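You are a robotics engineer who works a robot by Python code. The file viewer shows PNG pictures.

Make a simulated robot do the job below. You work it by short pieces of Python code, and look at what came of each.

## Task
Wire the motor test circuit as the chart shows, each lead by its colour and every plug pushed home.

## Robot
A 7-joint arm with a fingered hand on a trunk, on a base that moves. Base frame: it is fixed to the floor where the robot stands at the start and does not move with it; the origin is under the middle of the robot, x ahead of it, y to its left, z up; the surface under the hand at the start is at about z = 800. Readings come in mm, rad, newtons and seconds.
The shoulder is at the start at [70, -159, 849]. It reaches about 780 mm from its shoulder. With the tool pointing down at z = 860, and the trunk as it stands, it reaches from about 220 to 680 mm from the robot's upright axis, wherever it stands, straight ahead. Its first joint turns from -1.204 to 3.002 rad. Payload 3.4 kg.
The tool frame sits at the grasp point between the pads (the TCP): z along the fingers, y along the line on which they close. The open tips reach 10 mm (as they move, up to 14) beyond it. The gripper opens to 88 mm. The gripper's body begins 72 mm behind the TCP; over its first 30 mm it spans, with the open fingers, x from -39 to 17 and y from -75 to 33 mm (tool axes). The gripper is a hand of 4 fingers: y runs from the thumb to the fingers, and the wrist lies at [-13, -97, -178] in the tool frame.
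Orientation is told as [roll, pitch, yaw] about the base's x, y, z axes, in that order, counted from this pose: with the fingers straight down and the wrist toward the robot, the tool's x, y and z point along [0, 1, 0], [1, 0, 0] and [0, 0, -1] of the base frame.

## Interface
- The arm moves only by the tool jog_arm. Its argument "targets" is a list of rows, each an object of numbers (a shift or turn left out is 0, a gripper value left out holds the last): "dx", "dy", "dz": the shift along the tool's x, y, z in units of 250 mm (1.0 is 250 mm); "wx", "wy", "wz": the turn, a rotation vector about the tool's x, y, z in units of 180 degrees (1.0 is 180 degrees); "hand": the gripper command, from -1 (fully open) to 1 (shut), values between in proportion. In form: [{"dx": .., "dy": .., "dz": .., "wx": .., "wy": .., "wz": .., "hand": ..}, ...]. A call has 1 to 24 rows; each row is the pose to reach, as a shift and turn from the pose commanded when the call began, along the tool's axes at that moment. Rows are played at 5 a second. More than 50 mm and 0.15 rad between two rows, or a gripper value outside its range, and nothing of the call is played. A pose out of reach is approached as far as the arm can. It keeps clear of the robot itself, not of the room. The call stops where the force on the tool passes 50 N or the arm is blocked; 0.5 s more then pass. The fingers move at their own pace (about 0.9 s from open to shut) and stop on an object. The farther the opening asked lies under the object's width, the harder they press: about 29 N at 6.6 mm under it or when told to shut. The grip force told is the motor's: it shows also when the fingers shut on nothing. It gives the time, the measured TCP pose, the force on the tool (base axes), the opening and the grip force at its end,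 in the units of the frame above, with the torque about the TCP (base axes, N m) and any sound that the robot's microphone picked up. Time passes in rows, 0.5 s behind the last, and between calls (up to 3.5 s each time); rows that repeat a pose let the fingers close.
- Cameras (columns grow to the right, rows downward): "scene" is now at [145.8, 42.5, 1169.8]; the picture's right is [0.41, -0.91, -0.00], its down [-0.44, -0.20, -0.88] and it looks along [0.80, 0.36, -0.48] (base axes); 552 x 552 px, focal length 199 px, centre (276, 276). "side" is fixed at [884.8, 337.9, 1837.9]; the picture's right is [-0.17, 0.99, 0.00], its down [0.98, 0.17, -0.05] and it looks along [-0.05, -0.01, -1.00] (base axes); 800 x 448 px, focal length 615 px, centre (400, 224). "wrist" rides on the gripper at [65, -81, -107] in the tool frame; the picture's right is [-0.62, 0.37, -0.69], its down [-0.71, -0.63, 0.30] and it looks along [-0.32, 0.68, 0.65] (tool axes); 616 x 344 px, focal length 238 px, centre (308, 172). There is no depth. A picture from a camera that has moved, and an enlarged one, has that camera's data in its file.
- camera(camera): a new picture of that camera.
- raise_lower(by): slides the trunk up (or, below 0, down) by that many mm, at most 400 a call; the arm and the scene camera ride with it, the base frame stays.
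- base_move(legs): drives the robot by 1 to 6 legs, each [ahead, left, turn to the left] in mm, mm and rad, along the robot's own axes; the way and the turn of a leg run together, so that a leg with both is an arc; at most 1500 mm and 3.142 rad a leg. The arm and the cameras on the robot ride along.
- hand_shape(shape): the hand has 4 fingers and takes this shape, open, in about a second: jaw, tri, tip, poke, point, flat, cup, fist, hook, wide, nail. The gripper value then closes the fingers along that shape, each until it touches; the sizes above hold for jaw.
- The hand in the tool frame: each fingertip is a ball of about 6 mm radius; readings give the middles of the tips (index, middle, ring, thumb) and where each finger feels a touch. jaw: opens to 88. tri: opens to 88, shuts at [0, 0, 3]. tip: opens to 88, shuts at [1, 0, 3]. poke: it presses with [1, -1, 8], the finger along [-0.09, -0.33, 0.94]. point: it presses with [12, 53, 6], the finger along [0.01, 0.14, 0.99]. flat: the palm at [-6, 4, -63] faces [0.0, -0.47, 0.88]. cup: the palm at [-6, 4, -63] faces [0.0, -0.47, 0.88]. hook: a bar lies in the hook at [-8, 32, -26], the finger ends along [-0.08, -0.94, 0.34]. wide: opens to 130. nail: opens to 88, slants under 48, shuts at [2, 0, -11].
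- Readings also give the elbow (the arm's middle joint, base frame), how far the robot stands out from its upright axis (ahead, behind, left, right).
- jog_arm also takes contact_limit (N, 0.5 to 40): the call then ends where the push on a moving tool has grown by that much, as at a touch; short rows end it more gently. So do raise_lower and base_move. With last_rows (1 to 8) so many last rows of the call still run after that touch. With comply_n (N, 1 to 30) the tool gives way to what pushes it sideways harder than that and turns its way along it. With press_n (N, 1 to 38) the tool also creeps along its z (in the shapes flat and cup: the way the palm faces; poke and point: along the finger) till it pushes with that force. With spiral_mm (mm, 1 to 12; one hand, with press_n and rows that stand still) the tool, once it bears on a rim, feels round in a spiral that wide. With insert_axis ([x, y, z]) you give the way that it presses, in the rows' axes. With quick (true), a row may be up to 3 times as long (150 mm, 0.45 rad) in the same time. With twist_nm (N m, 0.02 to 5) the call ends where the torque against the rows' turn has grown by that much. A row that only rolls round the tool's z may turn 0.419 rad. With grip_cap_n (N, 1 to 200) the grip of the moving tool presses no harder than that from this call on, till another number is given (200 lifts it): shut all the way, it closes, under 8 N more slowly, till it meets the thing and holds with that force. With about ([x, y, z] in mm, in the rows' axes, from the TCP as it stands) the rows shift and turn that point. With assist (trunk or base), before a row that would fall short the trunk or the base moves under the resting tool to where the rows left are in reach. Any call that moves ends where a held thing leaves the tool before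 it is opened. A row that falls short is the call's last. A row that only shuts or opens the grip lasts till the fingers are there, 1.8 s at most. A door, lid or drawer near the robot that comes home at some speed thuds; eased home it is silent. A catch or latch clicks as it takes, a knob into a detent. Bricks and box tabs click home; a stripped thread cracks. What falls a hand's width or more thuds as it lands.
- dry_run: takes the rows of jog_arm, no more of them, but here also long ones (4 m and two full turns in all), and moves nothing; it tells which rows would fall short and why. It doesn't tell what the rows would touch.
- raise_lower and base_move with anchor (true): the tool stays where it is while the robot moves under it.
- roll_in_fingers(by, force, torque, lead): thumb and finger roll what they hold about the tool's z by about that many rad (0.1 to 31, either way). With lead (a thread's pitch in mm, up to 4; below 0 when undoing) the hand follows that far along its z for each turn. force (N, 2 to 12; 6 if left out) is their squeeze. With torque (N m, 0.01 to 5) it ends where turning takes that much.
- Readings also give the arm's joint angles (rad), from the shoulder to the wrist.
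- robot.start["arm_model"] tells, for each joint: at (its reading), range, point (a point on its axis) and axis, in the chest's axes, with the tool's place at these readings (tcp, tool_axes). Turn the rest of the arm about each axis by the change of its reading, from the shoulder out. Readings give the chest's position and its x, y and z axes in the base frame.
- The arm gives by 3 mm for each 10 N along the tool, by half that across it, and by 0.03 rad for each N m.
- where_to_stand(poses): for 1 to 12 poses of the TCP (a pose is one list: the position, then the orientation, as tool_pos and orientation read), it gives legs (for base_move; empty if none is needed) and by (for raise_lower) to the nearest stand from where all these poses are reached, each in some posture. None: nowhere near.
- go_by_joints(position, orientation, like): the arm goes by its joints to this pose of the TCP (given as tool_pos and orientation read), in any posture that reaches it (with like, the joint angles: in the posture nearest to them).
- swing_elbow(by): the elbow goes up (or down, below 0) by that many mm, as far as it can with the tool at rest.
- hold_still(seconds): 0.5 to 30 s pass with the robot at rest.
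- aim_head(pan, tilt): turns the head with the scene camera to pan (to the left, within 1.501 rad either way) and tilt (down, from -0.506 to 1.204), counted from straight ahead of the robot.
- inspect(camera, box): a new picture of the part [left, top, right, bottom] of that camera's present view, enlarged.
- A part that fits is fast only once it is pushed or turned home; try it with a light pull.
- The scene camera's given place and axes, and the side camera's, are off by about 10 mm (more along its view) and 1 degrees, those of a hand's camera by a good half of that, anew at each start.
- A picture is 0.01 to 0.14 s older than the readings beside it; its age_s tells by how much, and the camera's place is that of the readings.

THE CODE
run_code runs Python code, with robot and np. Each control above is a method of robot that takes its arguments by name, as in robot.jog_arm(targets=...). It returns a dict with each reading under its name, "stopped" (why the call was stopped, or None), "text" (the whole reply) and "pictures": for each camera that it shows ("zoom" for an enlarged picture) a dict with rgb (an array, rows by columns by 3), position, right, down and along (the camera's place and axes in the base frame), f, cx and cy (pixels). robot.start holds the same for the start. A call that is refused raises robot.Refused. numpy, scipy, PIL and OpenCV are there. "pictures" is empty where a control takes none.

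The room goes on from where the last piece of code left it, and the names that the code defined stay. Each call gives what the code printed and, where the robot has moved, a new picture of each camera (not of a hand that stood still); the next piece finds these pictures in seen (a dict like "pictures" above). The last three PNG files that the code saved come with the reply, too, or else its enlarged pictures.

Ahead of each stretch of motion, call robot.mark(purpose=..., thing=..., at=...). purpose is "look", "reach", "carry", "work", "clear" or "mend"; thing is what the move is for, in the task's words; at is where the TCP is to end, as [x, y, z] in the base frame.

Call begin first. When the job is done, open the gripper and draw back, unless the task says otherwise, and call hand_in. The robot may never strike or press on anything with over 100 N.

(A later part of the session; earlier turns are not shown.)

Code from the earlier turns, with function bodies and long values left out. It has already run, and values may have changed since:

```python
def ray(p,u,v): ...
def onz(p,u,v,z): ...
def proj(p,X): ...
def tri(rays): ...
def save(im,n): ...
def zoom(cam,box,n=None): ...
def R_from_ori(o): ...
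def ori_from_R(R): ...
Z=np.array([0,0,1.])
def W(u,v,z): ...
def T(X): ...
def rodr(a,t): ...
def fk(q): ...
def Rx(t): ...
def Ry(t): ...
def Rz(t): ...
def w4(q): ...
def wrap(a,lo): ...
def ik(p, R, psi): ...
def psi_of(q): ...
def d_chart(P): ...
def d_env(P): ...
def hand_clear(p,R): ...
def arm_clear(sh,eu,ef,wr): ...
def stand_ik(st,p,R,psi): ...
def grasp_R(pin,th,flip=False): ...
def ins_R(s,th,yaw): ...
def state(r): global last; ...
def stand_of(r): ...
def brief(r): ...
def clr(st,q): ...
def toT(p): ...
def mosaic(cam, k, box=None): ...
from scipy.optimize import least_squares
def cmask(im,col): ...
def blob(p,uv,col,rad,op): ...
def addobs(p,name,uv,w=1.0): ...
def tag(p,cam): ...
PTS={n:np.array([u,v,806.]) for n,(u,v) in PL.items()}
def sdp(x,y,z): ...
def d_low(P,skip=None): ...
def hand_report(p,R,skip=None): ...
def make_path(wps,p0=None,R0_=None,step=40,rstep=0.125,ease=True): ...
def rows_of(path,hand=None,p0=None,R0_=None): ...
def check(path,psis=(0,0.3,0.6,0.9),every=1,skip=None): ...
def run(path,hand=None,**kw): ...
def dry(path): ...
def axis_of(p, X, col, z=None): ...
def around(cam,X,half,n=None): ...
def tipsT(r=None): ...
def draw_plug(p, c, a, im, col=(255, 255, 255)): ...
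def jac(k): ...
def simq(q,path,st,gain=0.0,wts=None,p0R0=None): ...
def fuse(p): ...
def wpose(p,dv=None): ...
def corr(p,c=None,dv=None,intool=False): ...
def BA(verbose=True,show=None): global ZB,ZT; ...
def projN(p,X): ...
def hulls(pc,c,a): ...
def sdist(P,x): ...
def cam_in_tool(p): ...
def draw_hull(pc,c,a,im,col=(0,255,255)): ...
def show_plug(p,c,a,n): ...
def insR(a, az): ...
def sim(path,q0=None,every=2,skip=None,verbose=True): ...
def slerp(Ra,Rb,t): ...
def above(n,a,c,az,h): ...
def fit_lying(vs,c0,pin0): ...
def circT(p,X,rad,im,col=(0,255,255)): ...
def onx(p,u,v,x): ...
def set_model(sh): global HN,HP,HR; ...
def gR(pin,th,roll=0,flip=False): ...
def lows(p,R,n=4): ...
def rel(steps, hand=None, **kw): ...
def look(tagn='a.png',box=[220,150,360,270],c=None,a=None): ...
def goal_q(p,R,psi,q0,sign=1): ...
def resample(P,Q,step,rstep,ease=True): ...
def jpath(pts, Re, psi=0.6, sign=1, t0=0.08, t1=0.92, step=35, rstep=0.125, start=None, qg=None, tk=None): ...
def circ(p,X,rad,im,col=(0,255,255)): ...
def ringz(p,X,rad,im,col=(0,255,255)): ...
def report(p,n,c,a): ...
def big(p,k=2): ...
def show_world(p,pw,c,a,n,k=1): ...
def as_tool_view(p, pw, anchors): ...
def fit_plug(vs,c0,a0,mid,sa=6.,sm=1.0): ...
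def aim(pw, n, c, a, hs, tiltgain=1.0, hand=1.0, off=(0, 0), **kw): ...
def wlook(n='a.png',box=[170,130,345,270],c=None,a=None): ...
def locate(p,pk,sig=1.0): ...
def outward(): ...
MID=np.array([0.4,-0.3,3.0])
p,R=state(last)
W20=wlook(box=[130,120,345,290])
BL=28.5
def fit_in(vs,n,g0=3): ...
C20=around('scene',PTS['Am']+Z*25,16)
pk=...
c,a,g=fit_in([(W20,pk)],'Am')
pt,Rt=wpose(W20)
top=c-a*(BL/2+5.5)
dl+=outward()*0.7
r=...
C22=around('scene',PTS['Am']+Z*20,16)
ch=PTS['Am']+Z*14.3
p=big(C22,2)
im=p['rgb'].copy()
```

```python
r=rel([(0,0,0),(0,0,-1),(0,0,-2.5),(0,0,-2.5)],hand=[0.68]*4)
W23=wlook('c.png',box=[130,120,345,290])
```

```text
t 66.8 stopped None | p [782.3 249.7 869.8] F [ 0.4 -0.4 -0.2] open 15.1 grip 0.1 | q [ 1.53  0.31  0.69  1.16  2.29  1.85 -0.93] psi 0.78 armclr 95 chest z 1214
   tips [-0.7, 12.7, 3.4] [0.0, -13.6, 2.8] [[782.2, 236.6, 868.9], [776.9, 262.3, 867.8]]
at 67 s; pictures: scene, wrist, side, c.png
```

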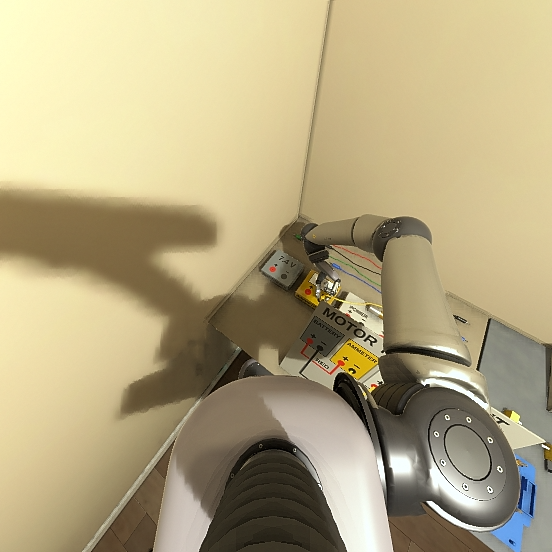

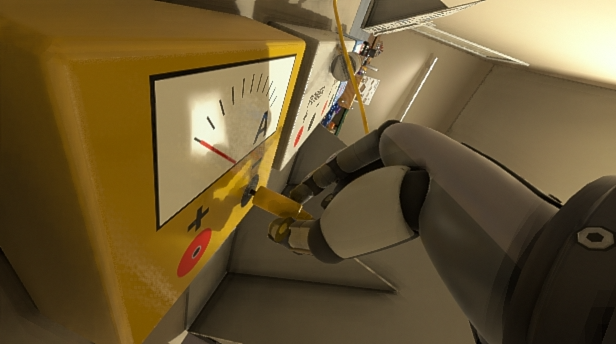

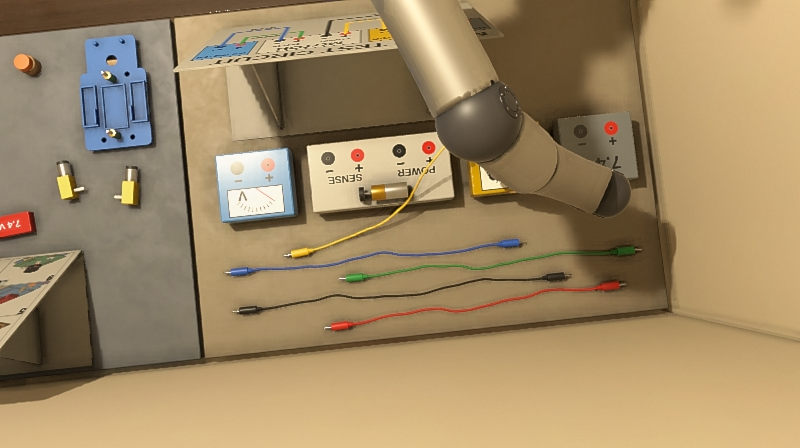

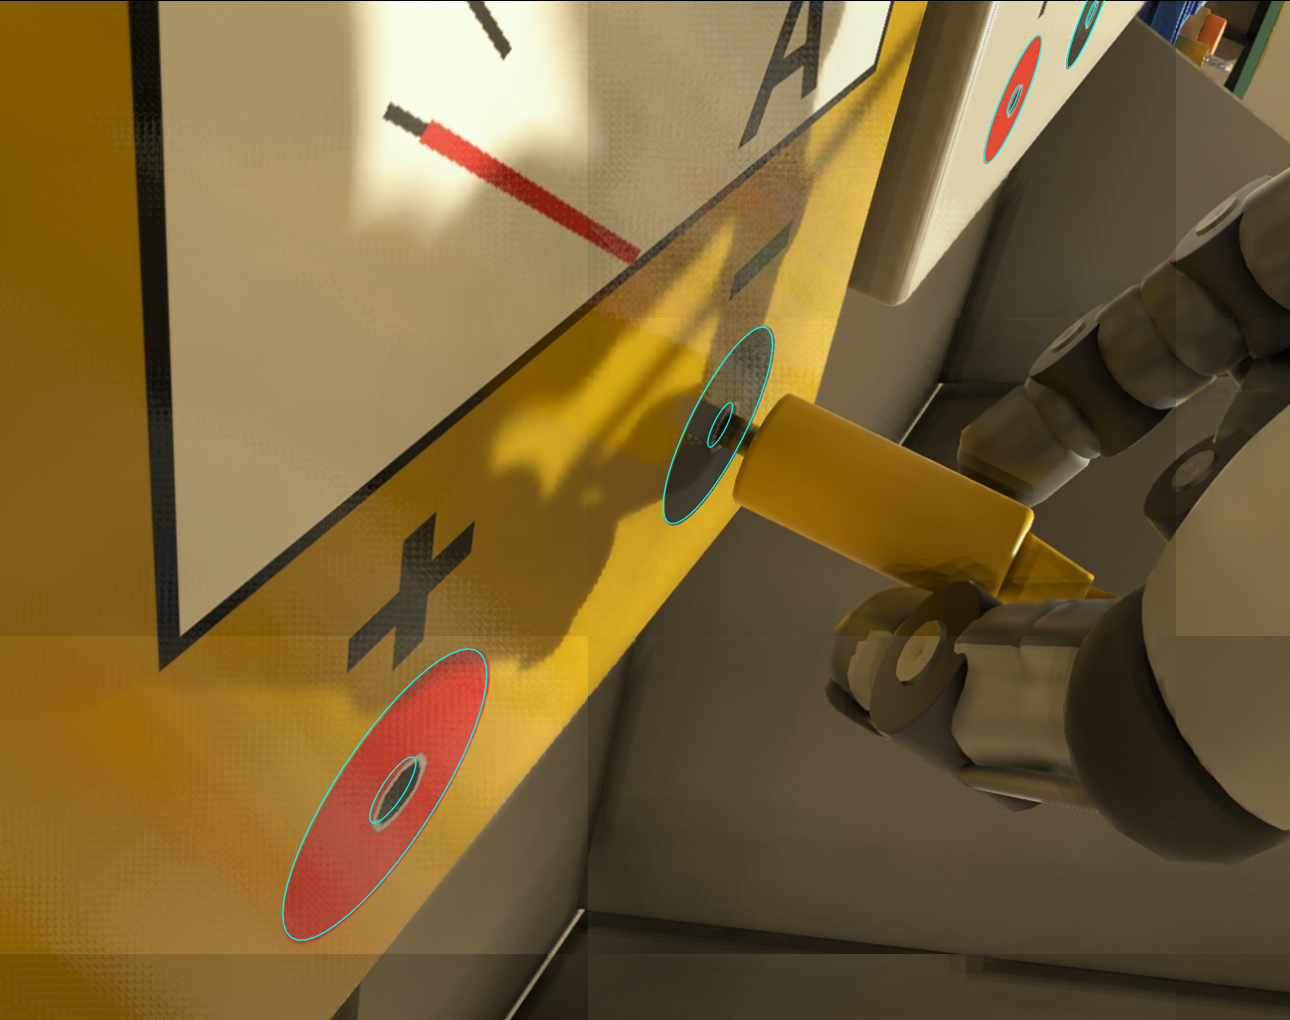

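```python
r=rel([(0,0,0)]*4,hand=1)
W24=wlook('a.png',box=[200,150,345,270]);C24=around('scene',PTS['Am']+Z*20,16);save(big(C24,2)['rgb'],'b.png')
```

```text
t 68.3 stopped None | p [775.7 247.8 869.6] F [-10.7  -0.7  -0.6] open 4.0 grip 29.7 | q [ 1.53  0.31  0.69  1.18  2.29  1.84 -0.92] psi 0.79 armclr 96 chest z 1215
    mean force : [-4.49, -1.72, 0.11]
    touch : [[3.4, 4.6, -3.7], None, None, [0.5, -4.1, -6.9]]
   tips [1.9, 2.7, 1.5] [-0.6, -2.4, 0.3] [[776.2, 245.0, 867.3], [774.6, 250.0, 869.8]]
at 69 s; pictures: scene, wrist, side, a.png, b.png
```

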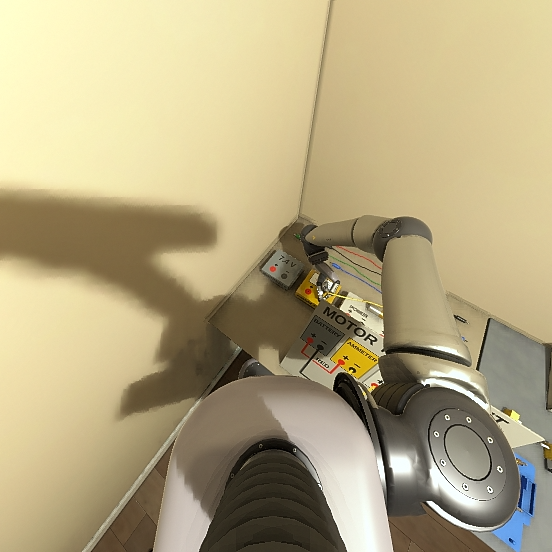

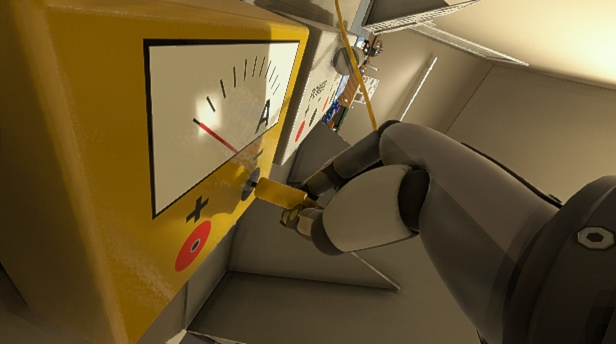

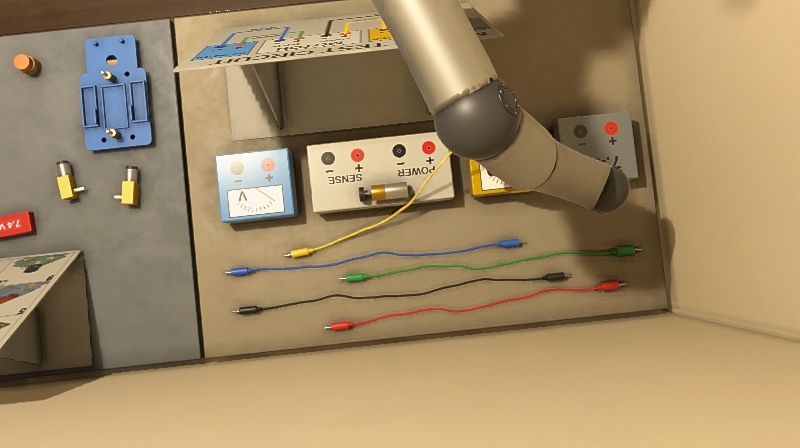

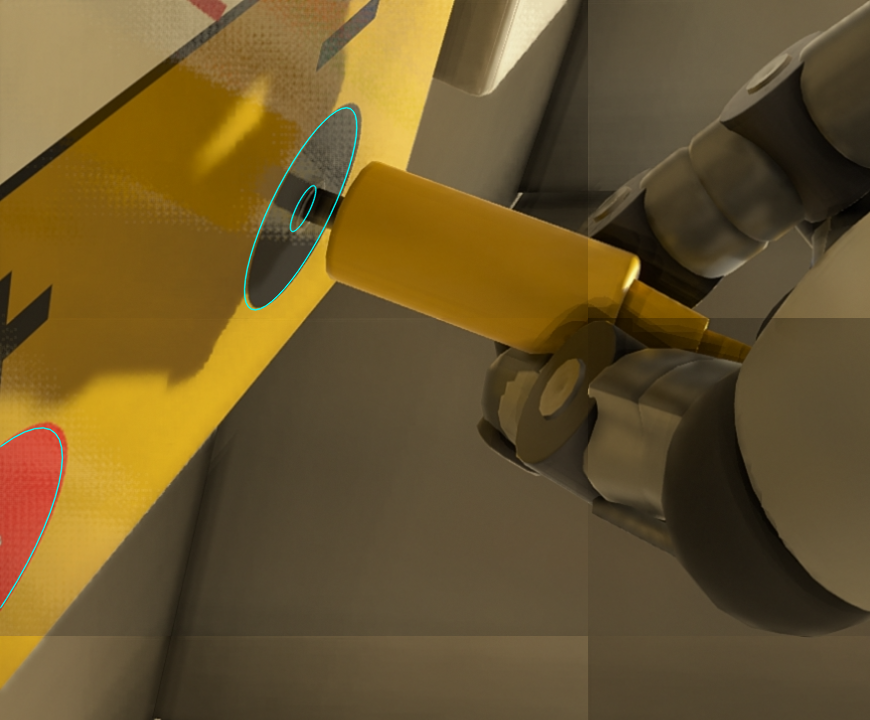

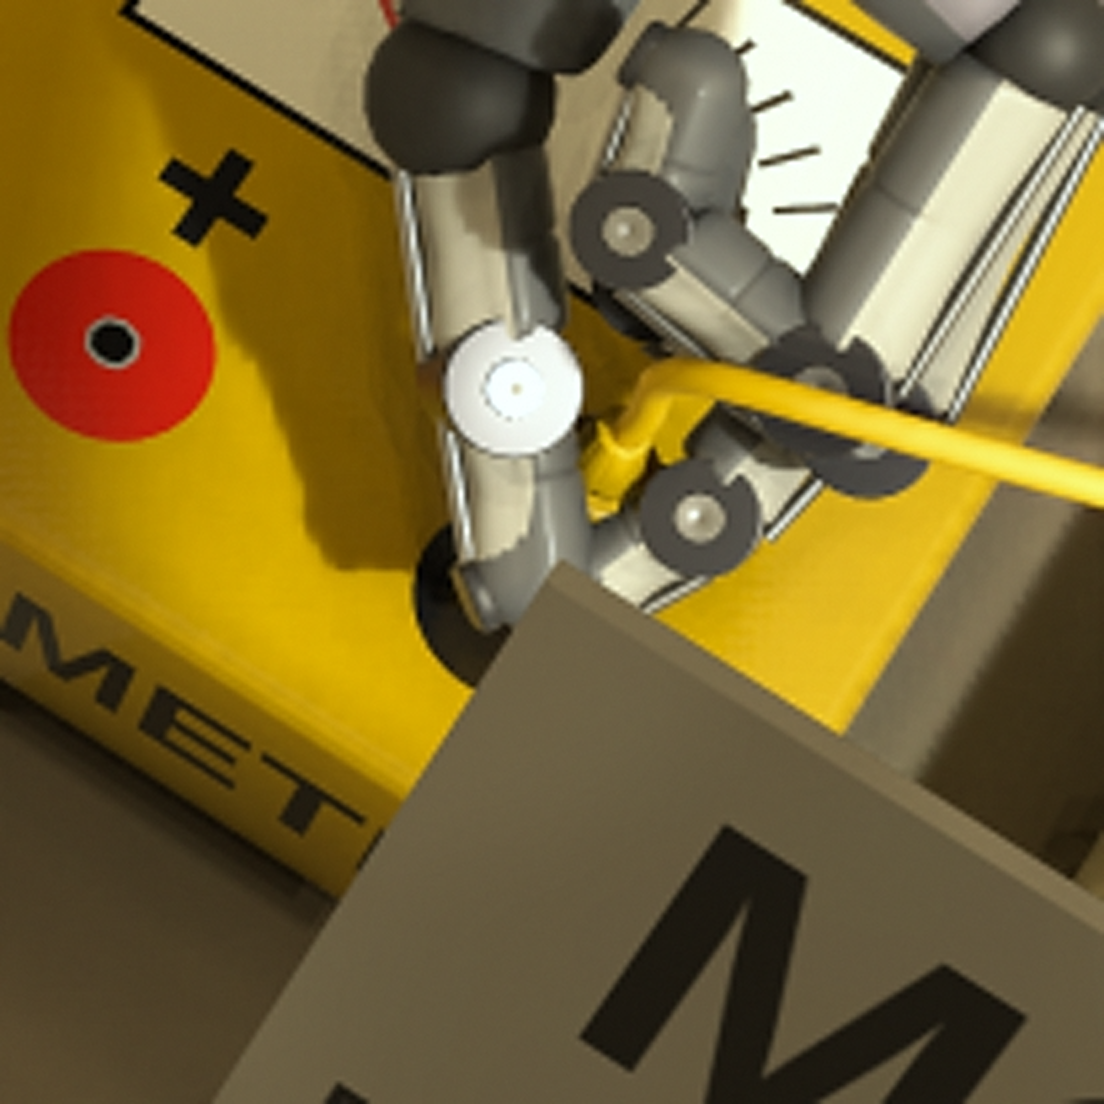

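```python
o=outward()
r=rel([o*1.5,o*1.0,-o*0.5,-o*1.0,-o*1.0],hand=0.66,grip_cap_n=12)
W25=wlook('c.png',box=[130,120,345,290]);C25=around('scene',PTS['Am']+Z*20,16);save(big(C25,2)['rgb'],'b.png')
```

```text
t 69.7 stopped None | p [782.3 249.2 869.7] F [ 0.8 -0.   0.1] open 17.0 grip 0.1 | q [ 1.53  0.31  0.69  1.15  2.29  1.85 -0.94] psi 0.78 armclr 94 chest z 1213
   tips [0.3, 13.9, 2.0] [0.6, -15.0, 2.1] [[784.2, 235.3, 868.8], [777.5, 263.4, 867.5]]
at 70 s; pictures: scene, wrist, side, c.png, b.png
```

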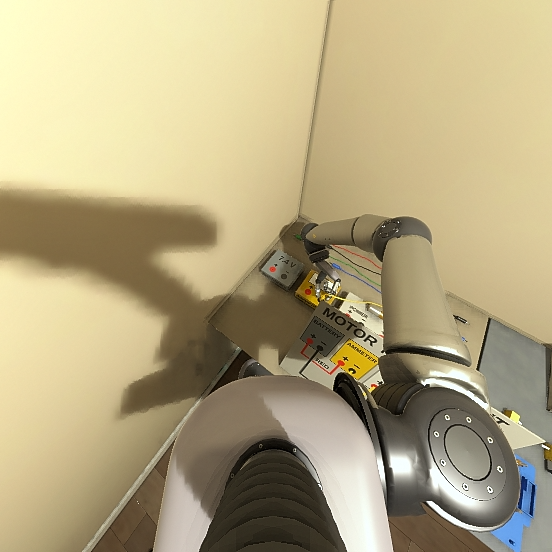

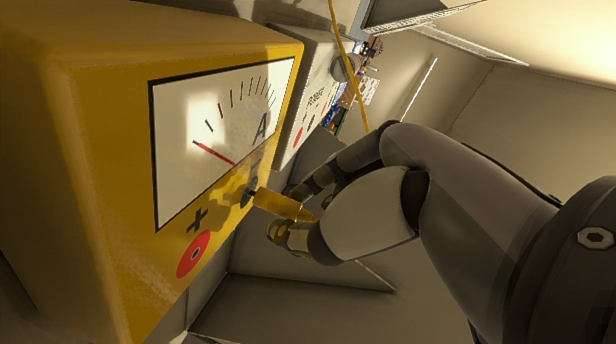

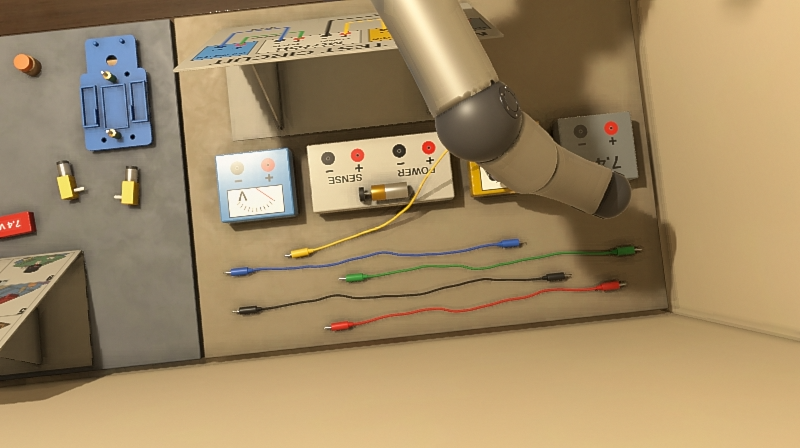

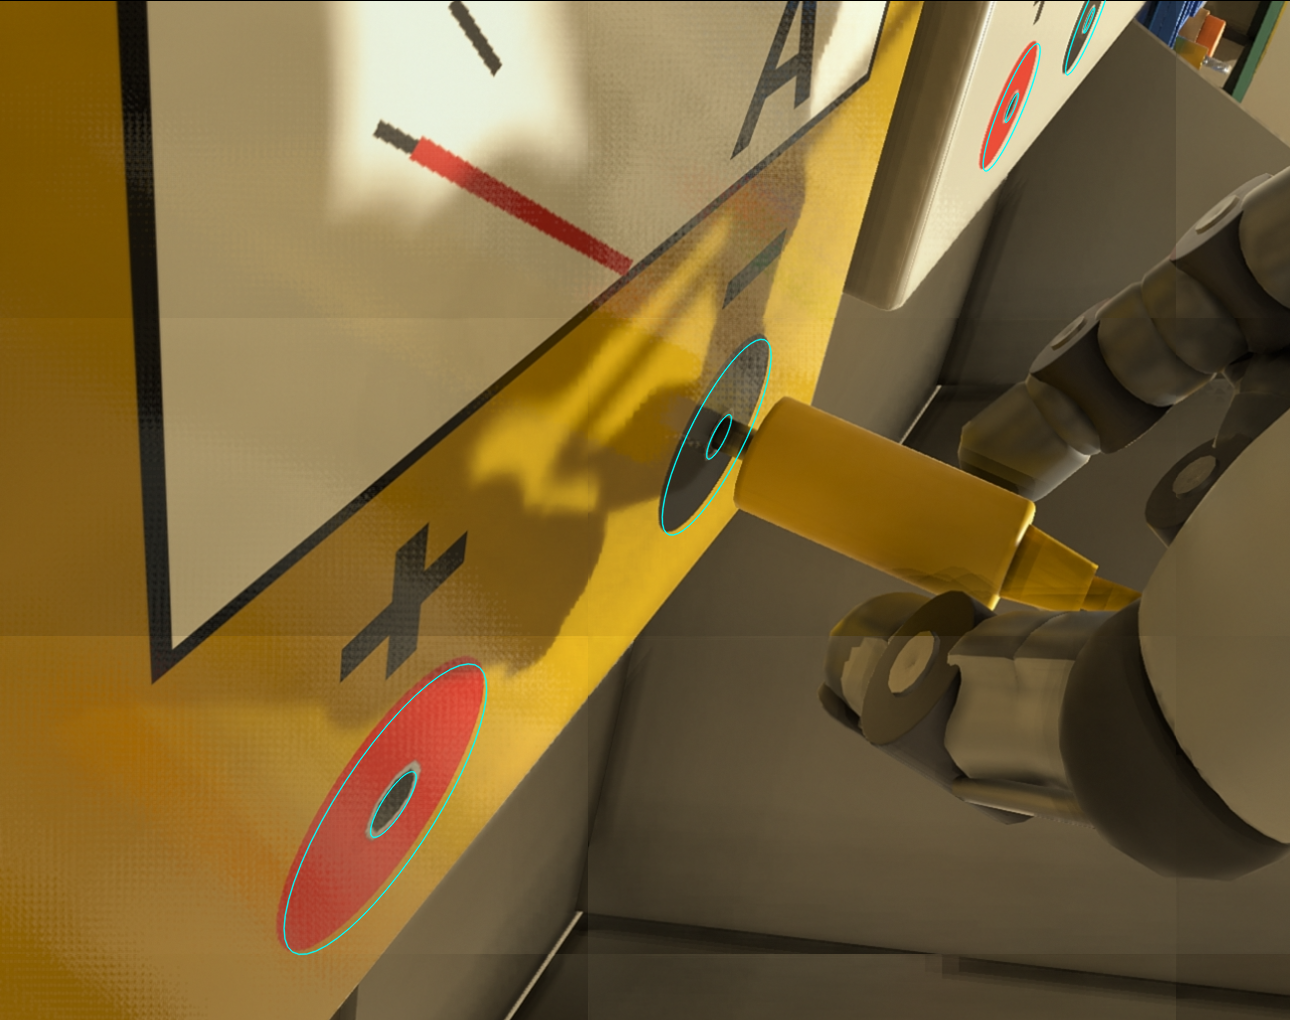

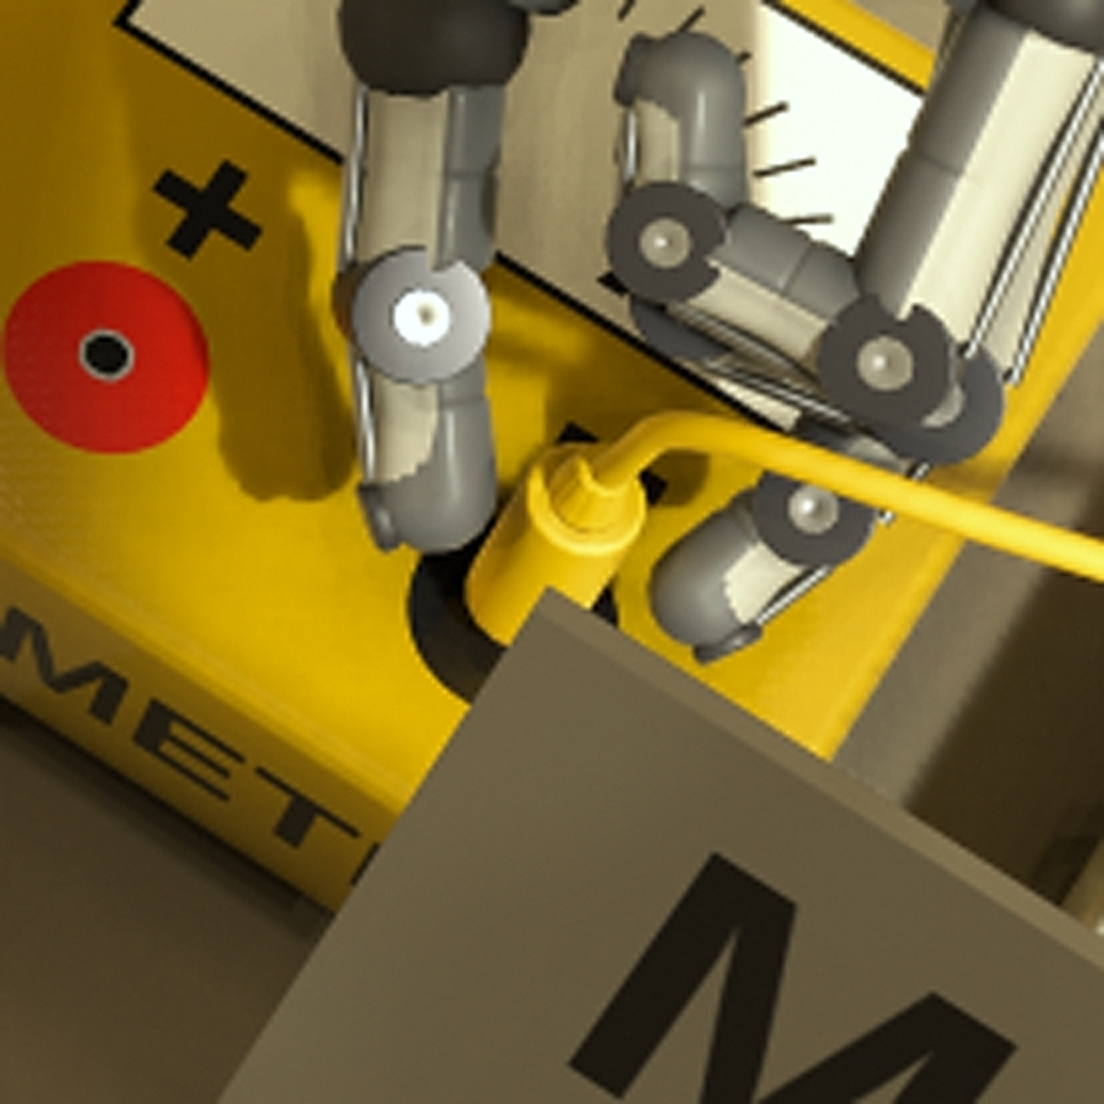

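```python
r=rel([-o*1.0,-o*1.7,-o*1.7],hand=0.66)
r=rel([(0,0,0)]*4,hand=1)
W26=wlook('a.png',box=[200,150,345,270]);C26=around('scene',PTS['Am']+Z*20,16);save(big(C26,2)['rgb'],'b.png')
```

```text
t 70.4 stopped None | p [784.5 249.3 867.2] F [ 0.4 -0.  -0.5] open 16.7 grip 0.2 | q [ 1.53  0.3   0.69  1.14  2.28  1.86 -0.94] psi 0.78 armclr 93 chest z 1213
   tips [0.3, 13.9, 2.0] [0.3, -14.0, 2.4] [[786.3, 235.4, 866.3], [779.4, 262.4, 865.1]]
t 72.0 stopped None | p [784.2 249.6 867.5] F [0.3 0.  0.6] open 8.7 grip 12.0 | q [ 1.53  0.3   0.69  1.14  2.28  1.86 -0.94] psi 0.78 armclr 93 chest z 1213
    mean force : [-0.23, -0.1, 0.32]
    touch : [[1.0, 6.3, 3.3], None, None, [-0.1, -5.5, 2.4]]
   tips [1.0, 8.3, 2.5] [-0.3, -10.4, 2.6] [[784.7, 241.1, 865.5], [779.5, 259.1, 865.9]]
at 72 s; pictures: scene, wrist, side, a.png, b.png
```

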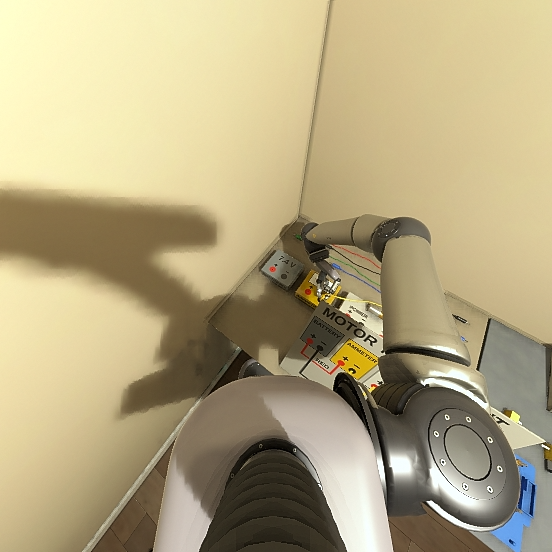

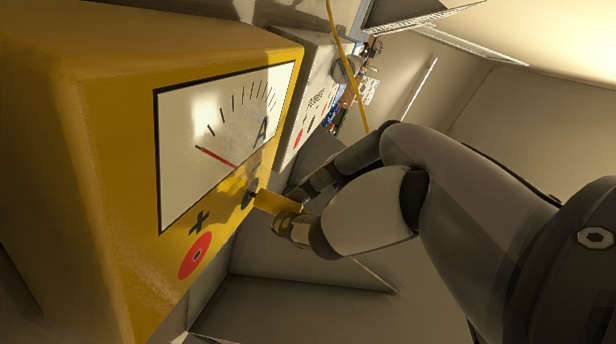

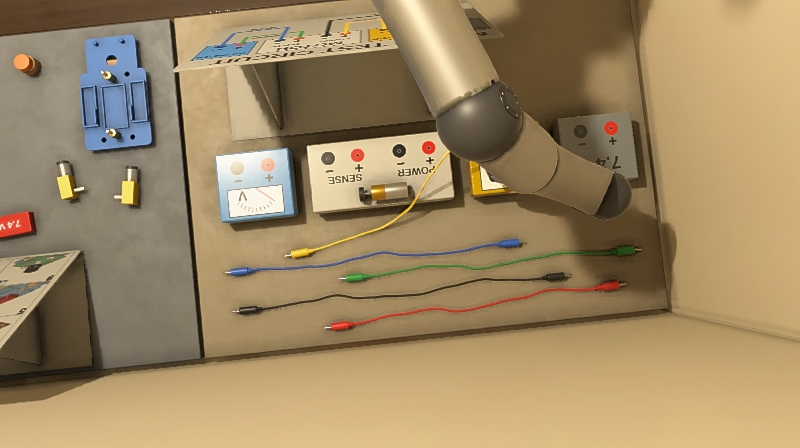

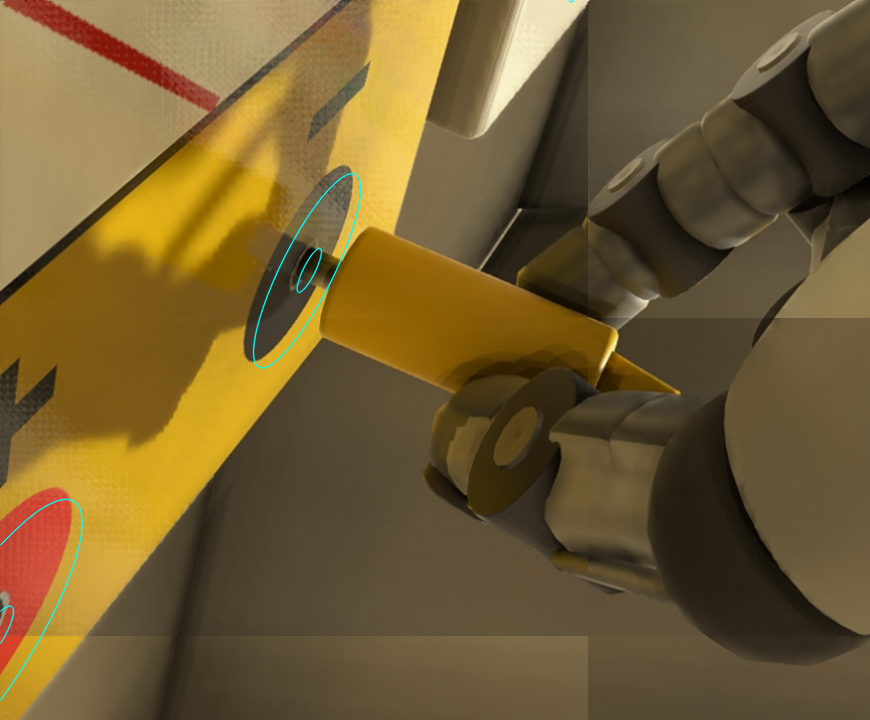

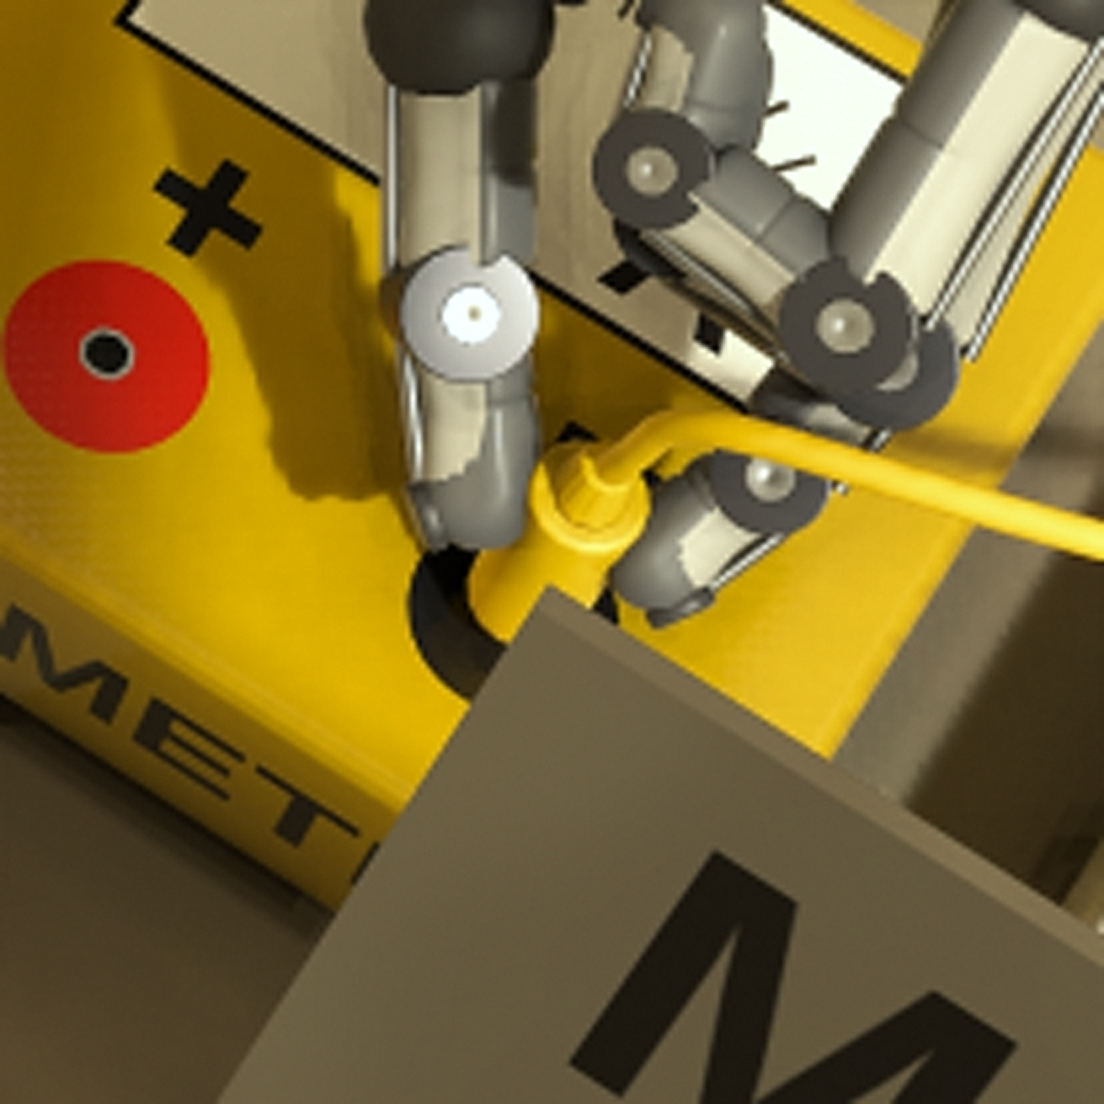

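```python
r=rel([(0,0,-z) for z in (1.5,3,4.5,6,7,7,7)],hand=1)
W27=wlook('a.png',box=[200,150,345,270])
```

```text
t 73.7 stopped None | p [784.2 249.6 866.1] F [ 0.7 -1.1 10. ] open 8.6 grip 11.9 | q [ 1.51  0.3   0.69  1.12  2.28  1.86 -0.95] psi 0.78 armclr 92 chest z 1214
    mean force : [-0.06, -0.95, 9.55]
    touch : [[0.5, 6.6, 2.1], None, None, [-1.1, -6.5, 1.7]]
   tips [1.0, 8.3, 2.5] [-2.6, -9.7, 1.9] [[784.7, 241.1, 864.2], [779.0, 258.3, 866.9]]
at 74 s; pictures: scene, wrist, side, a.png
```

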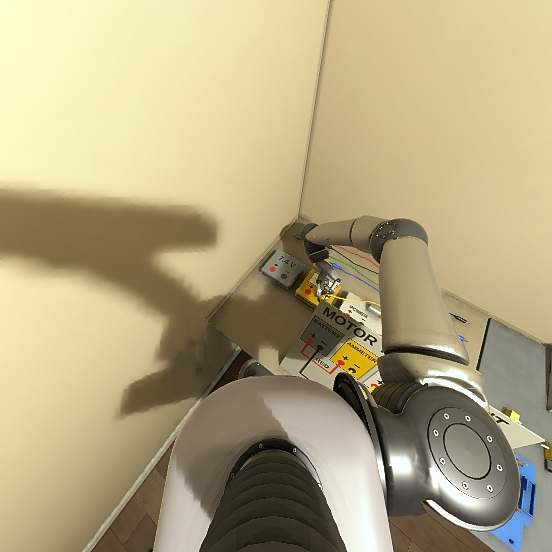

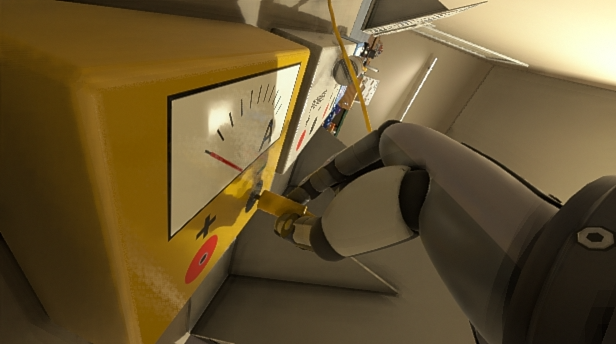

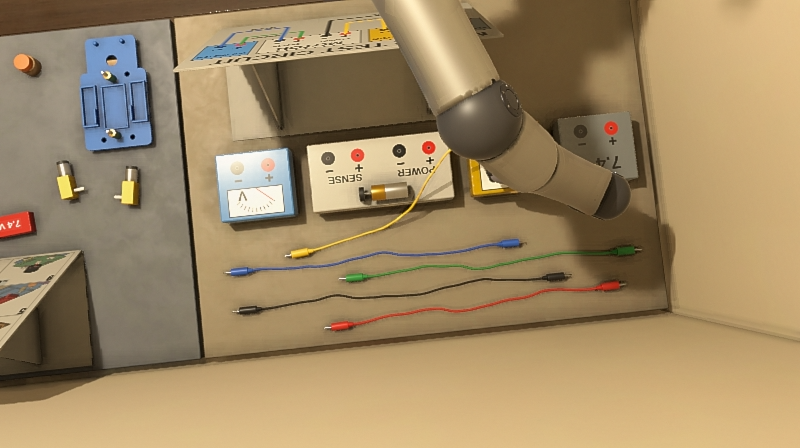

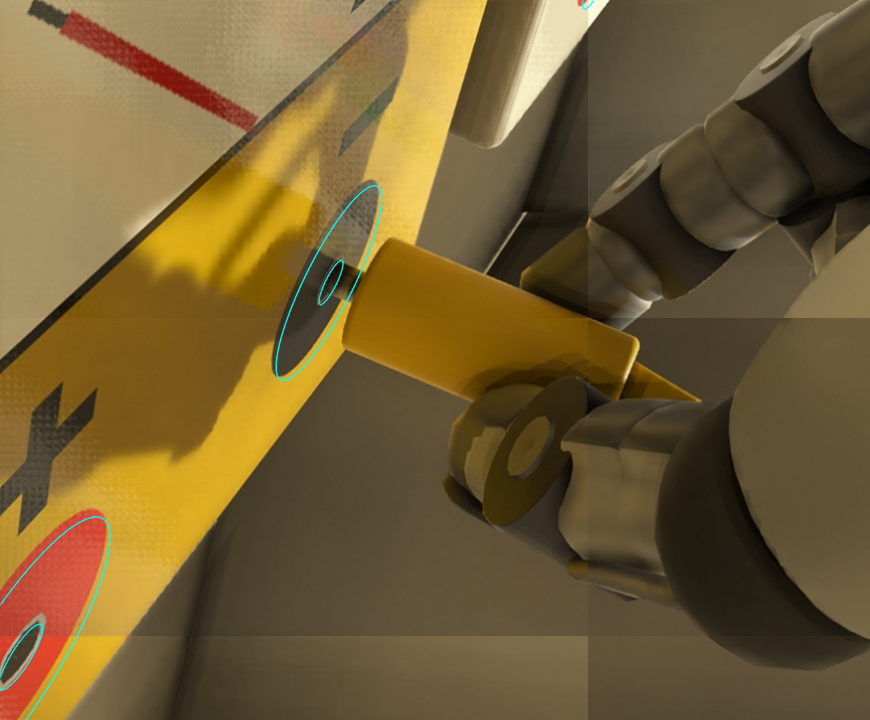

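```python
r=rel([(0,0,-z) for z in (1.2,2.4,3.6,4,4,4)],hand=1)
W28=wlook('a.png',box=[200,150,345,270])
```

```text
t 75.0 stopped None | p [784.9 249.2 861.3] F [0.  0.5 8.8] open 8.4 grip 11.9 | q [ 1.5   0.29  0.69  1.1   2.28  1.86 -0.96] psi 0.78 armclr 90 chest z 1214
    mean force : [-0.37, -0.71, 9.36]
    touch : [[1.1, 5.5, 3.5], None, None, [-0.1, -5.2, 2.2]]
    heard : snap
   tips [1.0, 8.3, 2.5] [-0.4, -9.7, 1.5] [[785.4, 240.7, 859.4], [781.2, 258.2, 860.5]]
at 75 s; pictures: scene, wrist, side, a.png
```

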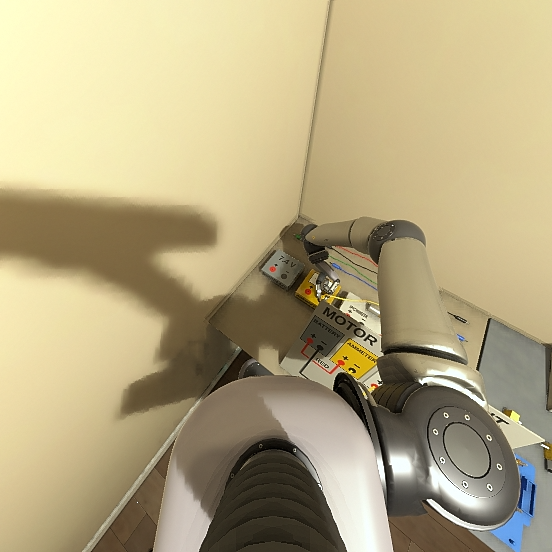

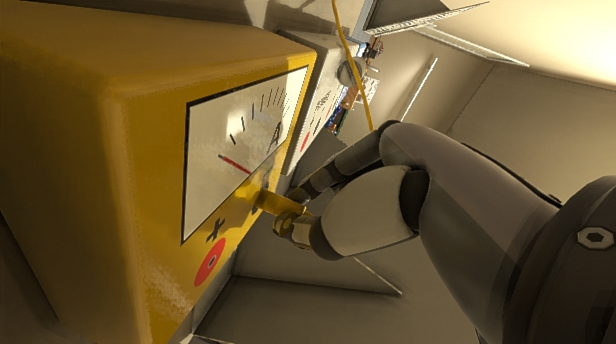

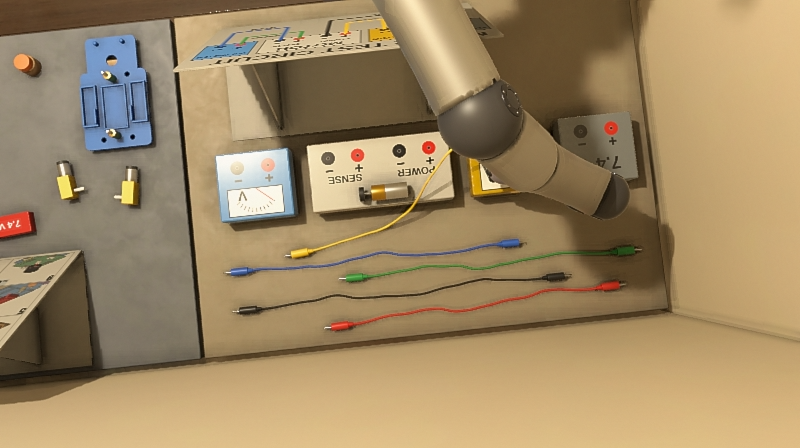

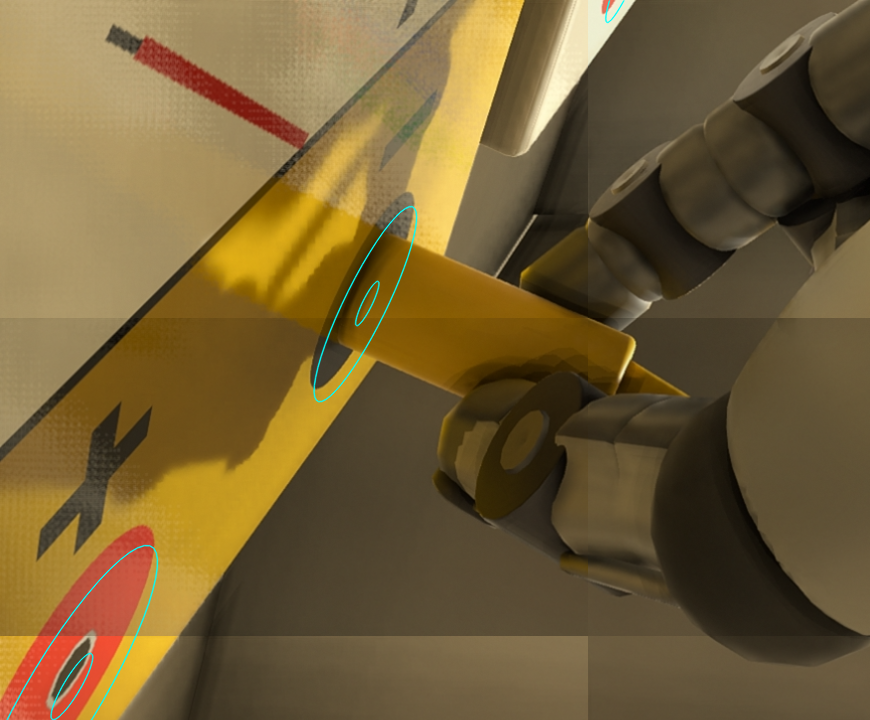

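```python
r=rel([(0,0,z) for z in (3,6,8,8,8)],hand=1)
W29=wlook('a.png',box=[200,150,345,270])
SD3=mosaic('side',5,[240,150,440,290]);save(SD3['rgb'],'b.png')
```

```text
t 76.1 stopped None | p [784.8 249.3 865.3] F [-3.1  0.1  0.1] open 8.4 grip 11.6 | q [ 1.52  0.3   0.69  1.12  2.28  1.86 -0.95] psi 0.78 armclr 92 chest z 1214
    mean force : [-1.97, -0.18, -0.2]
    touch : [[1.0, 6.1, 2.9], None, None, [0.8, -6.8, 3.0]]
   tips [1.0, 8.3, 2.5] [1.4, -11.5, 2.3] [[785.3, 240.8, 863.3], [781.0, 260.2, 862.5]]
at 76 s; pictures: scene, wrist, side, a.png, b.png
```

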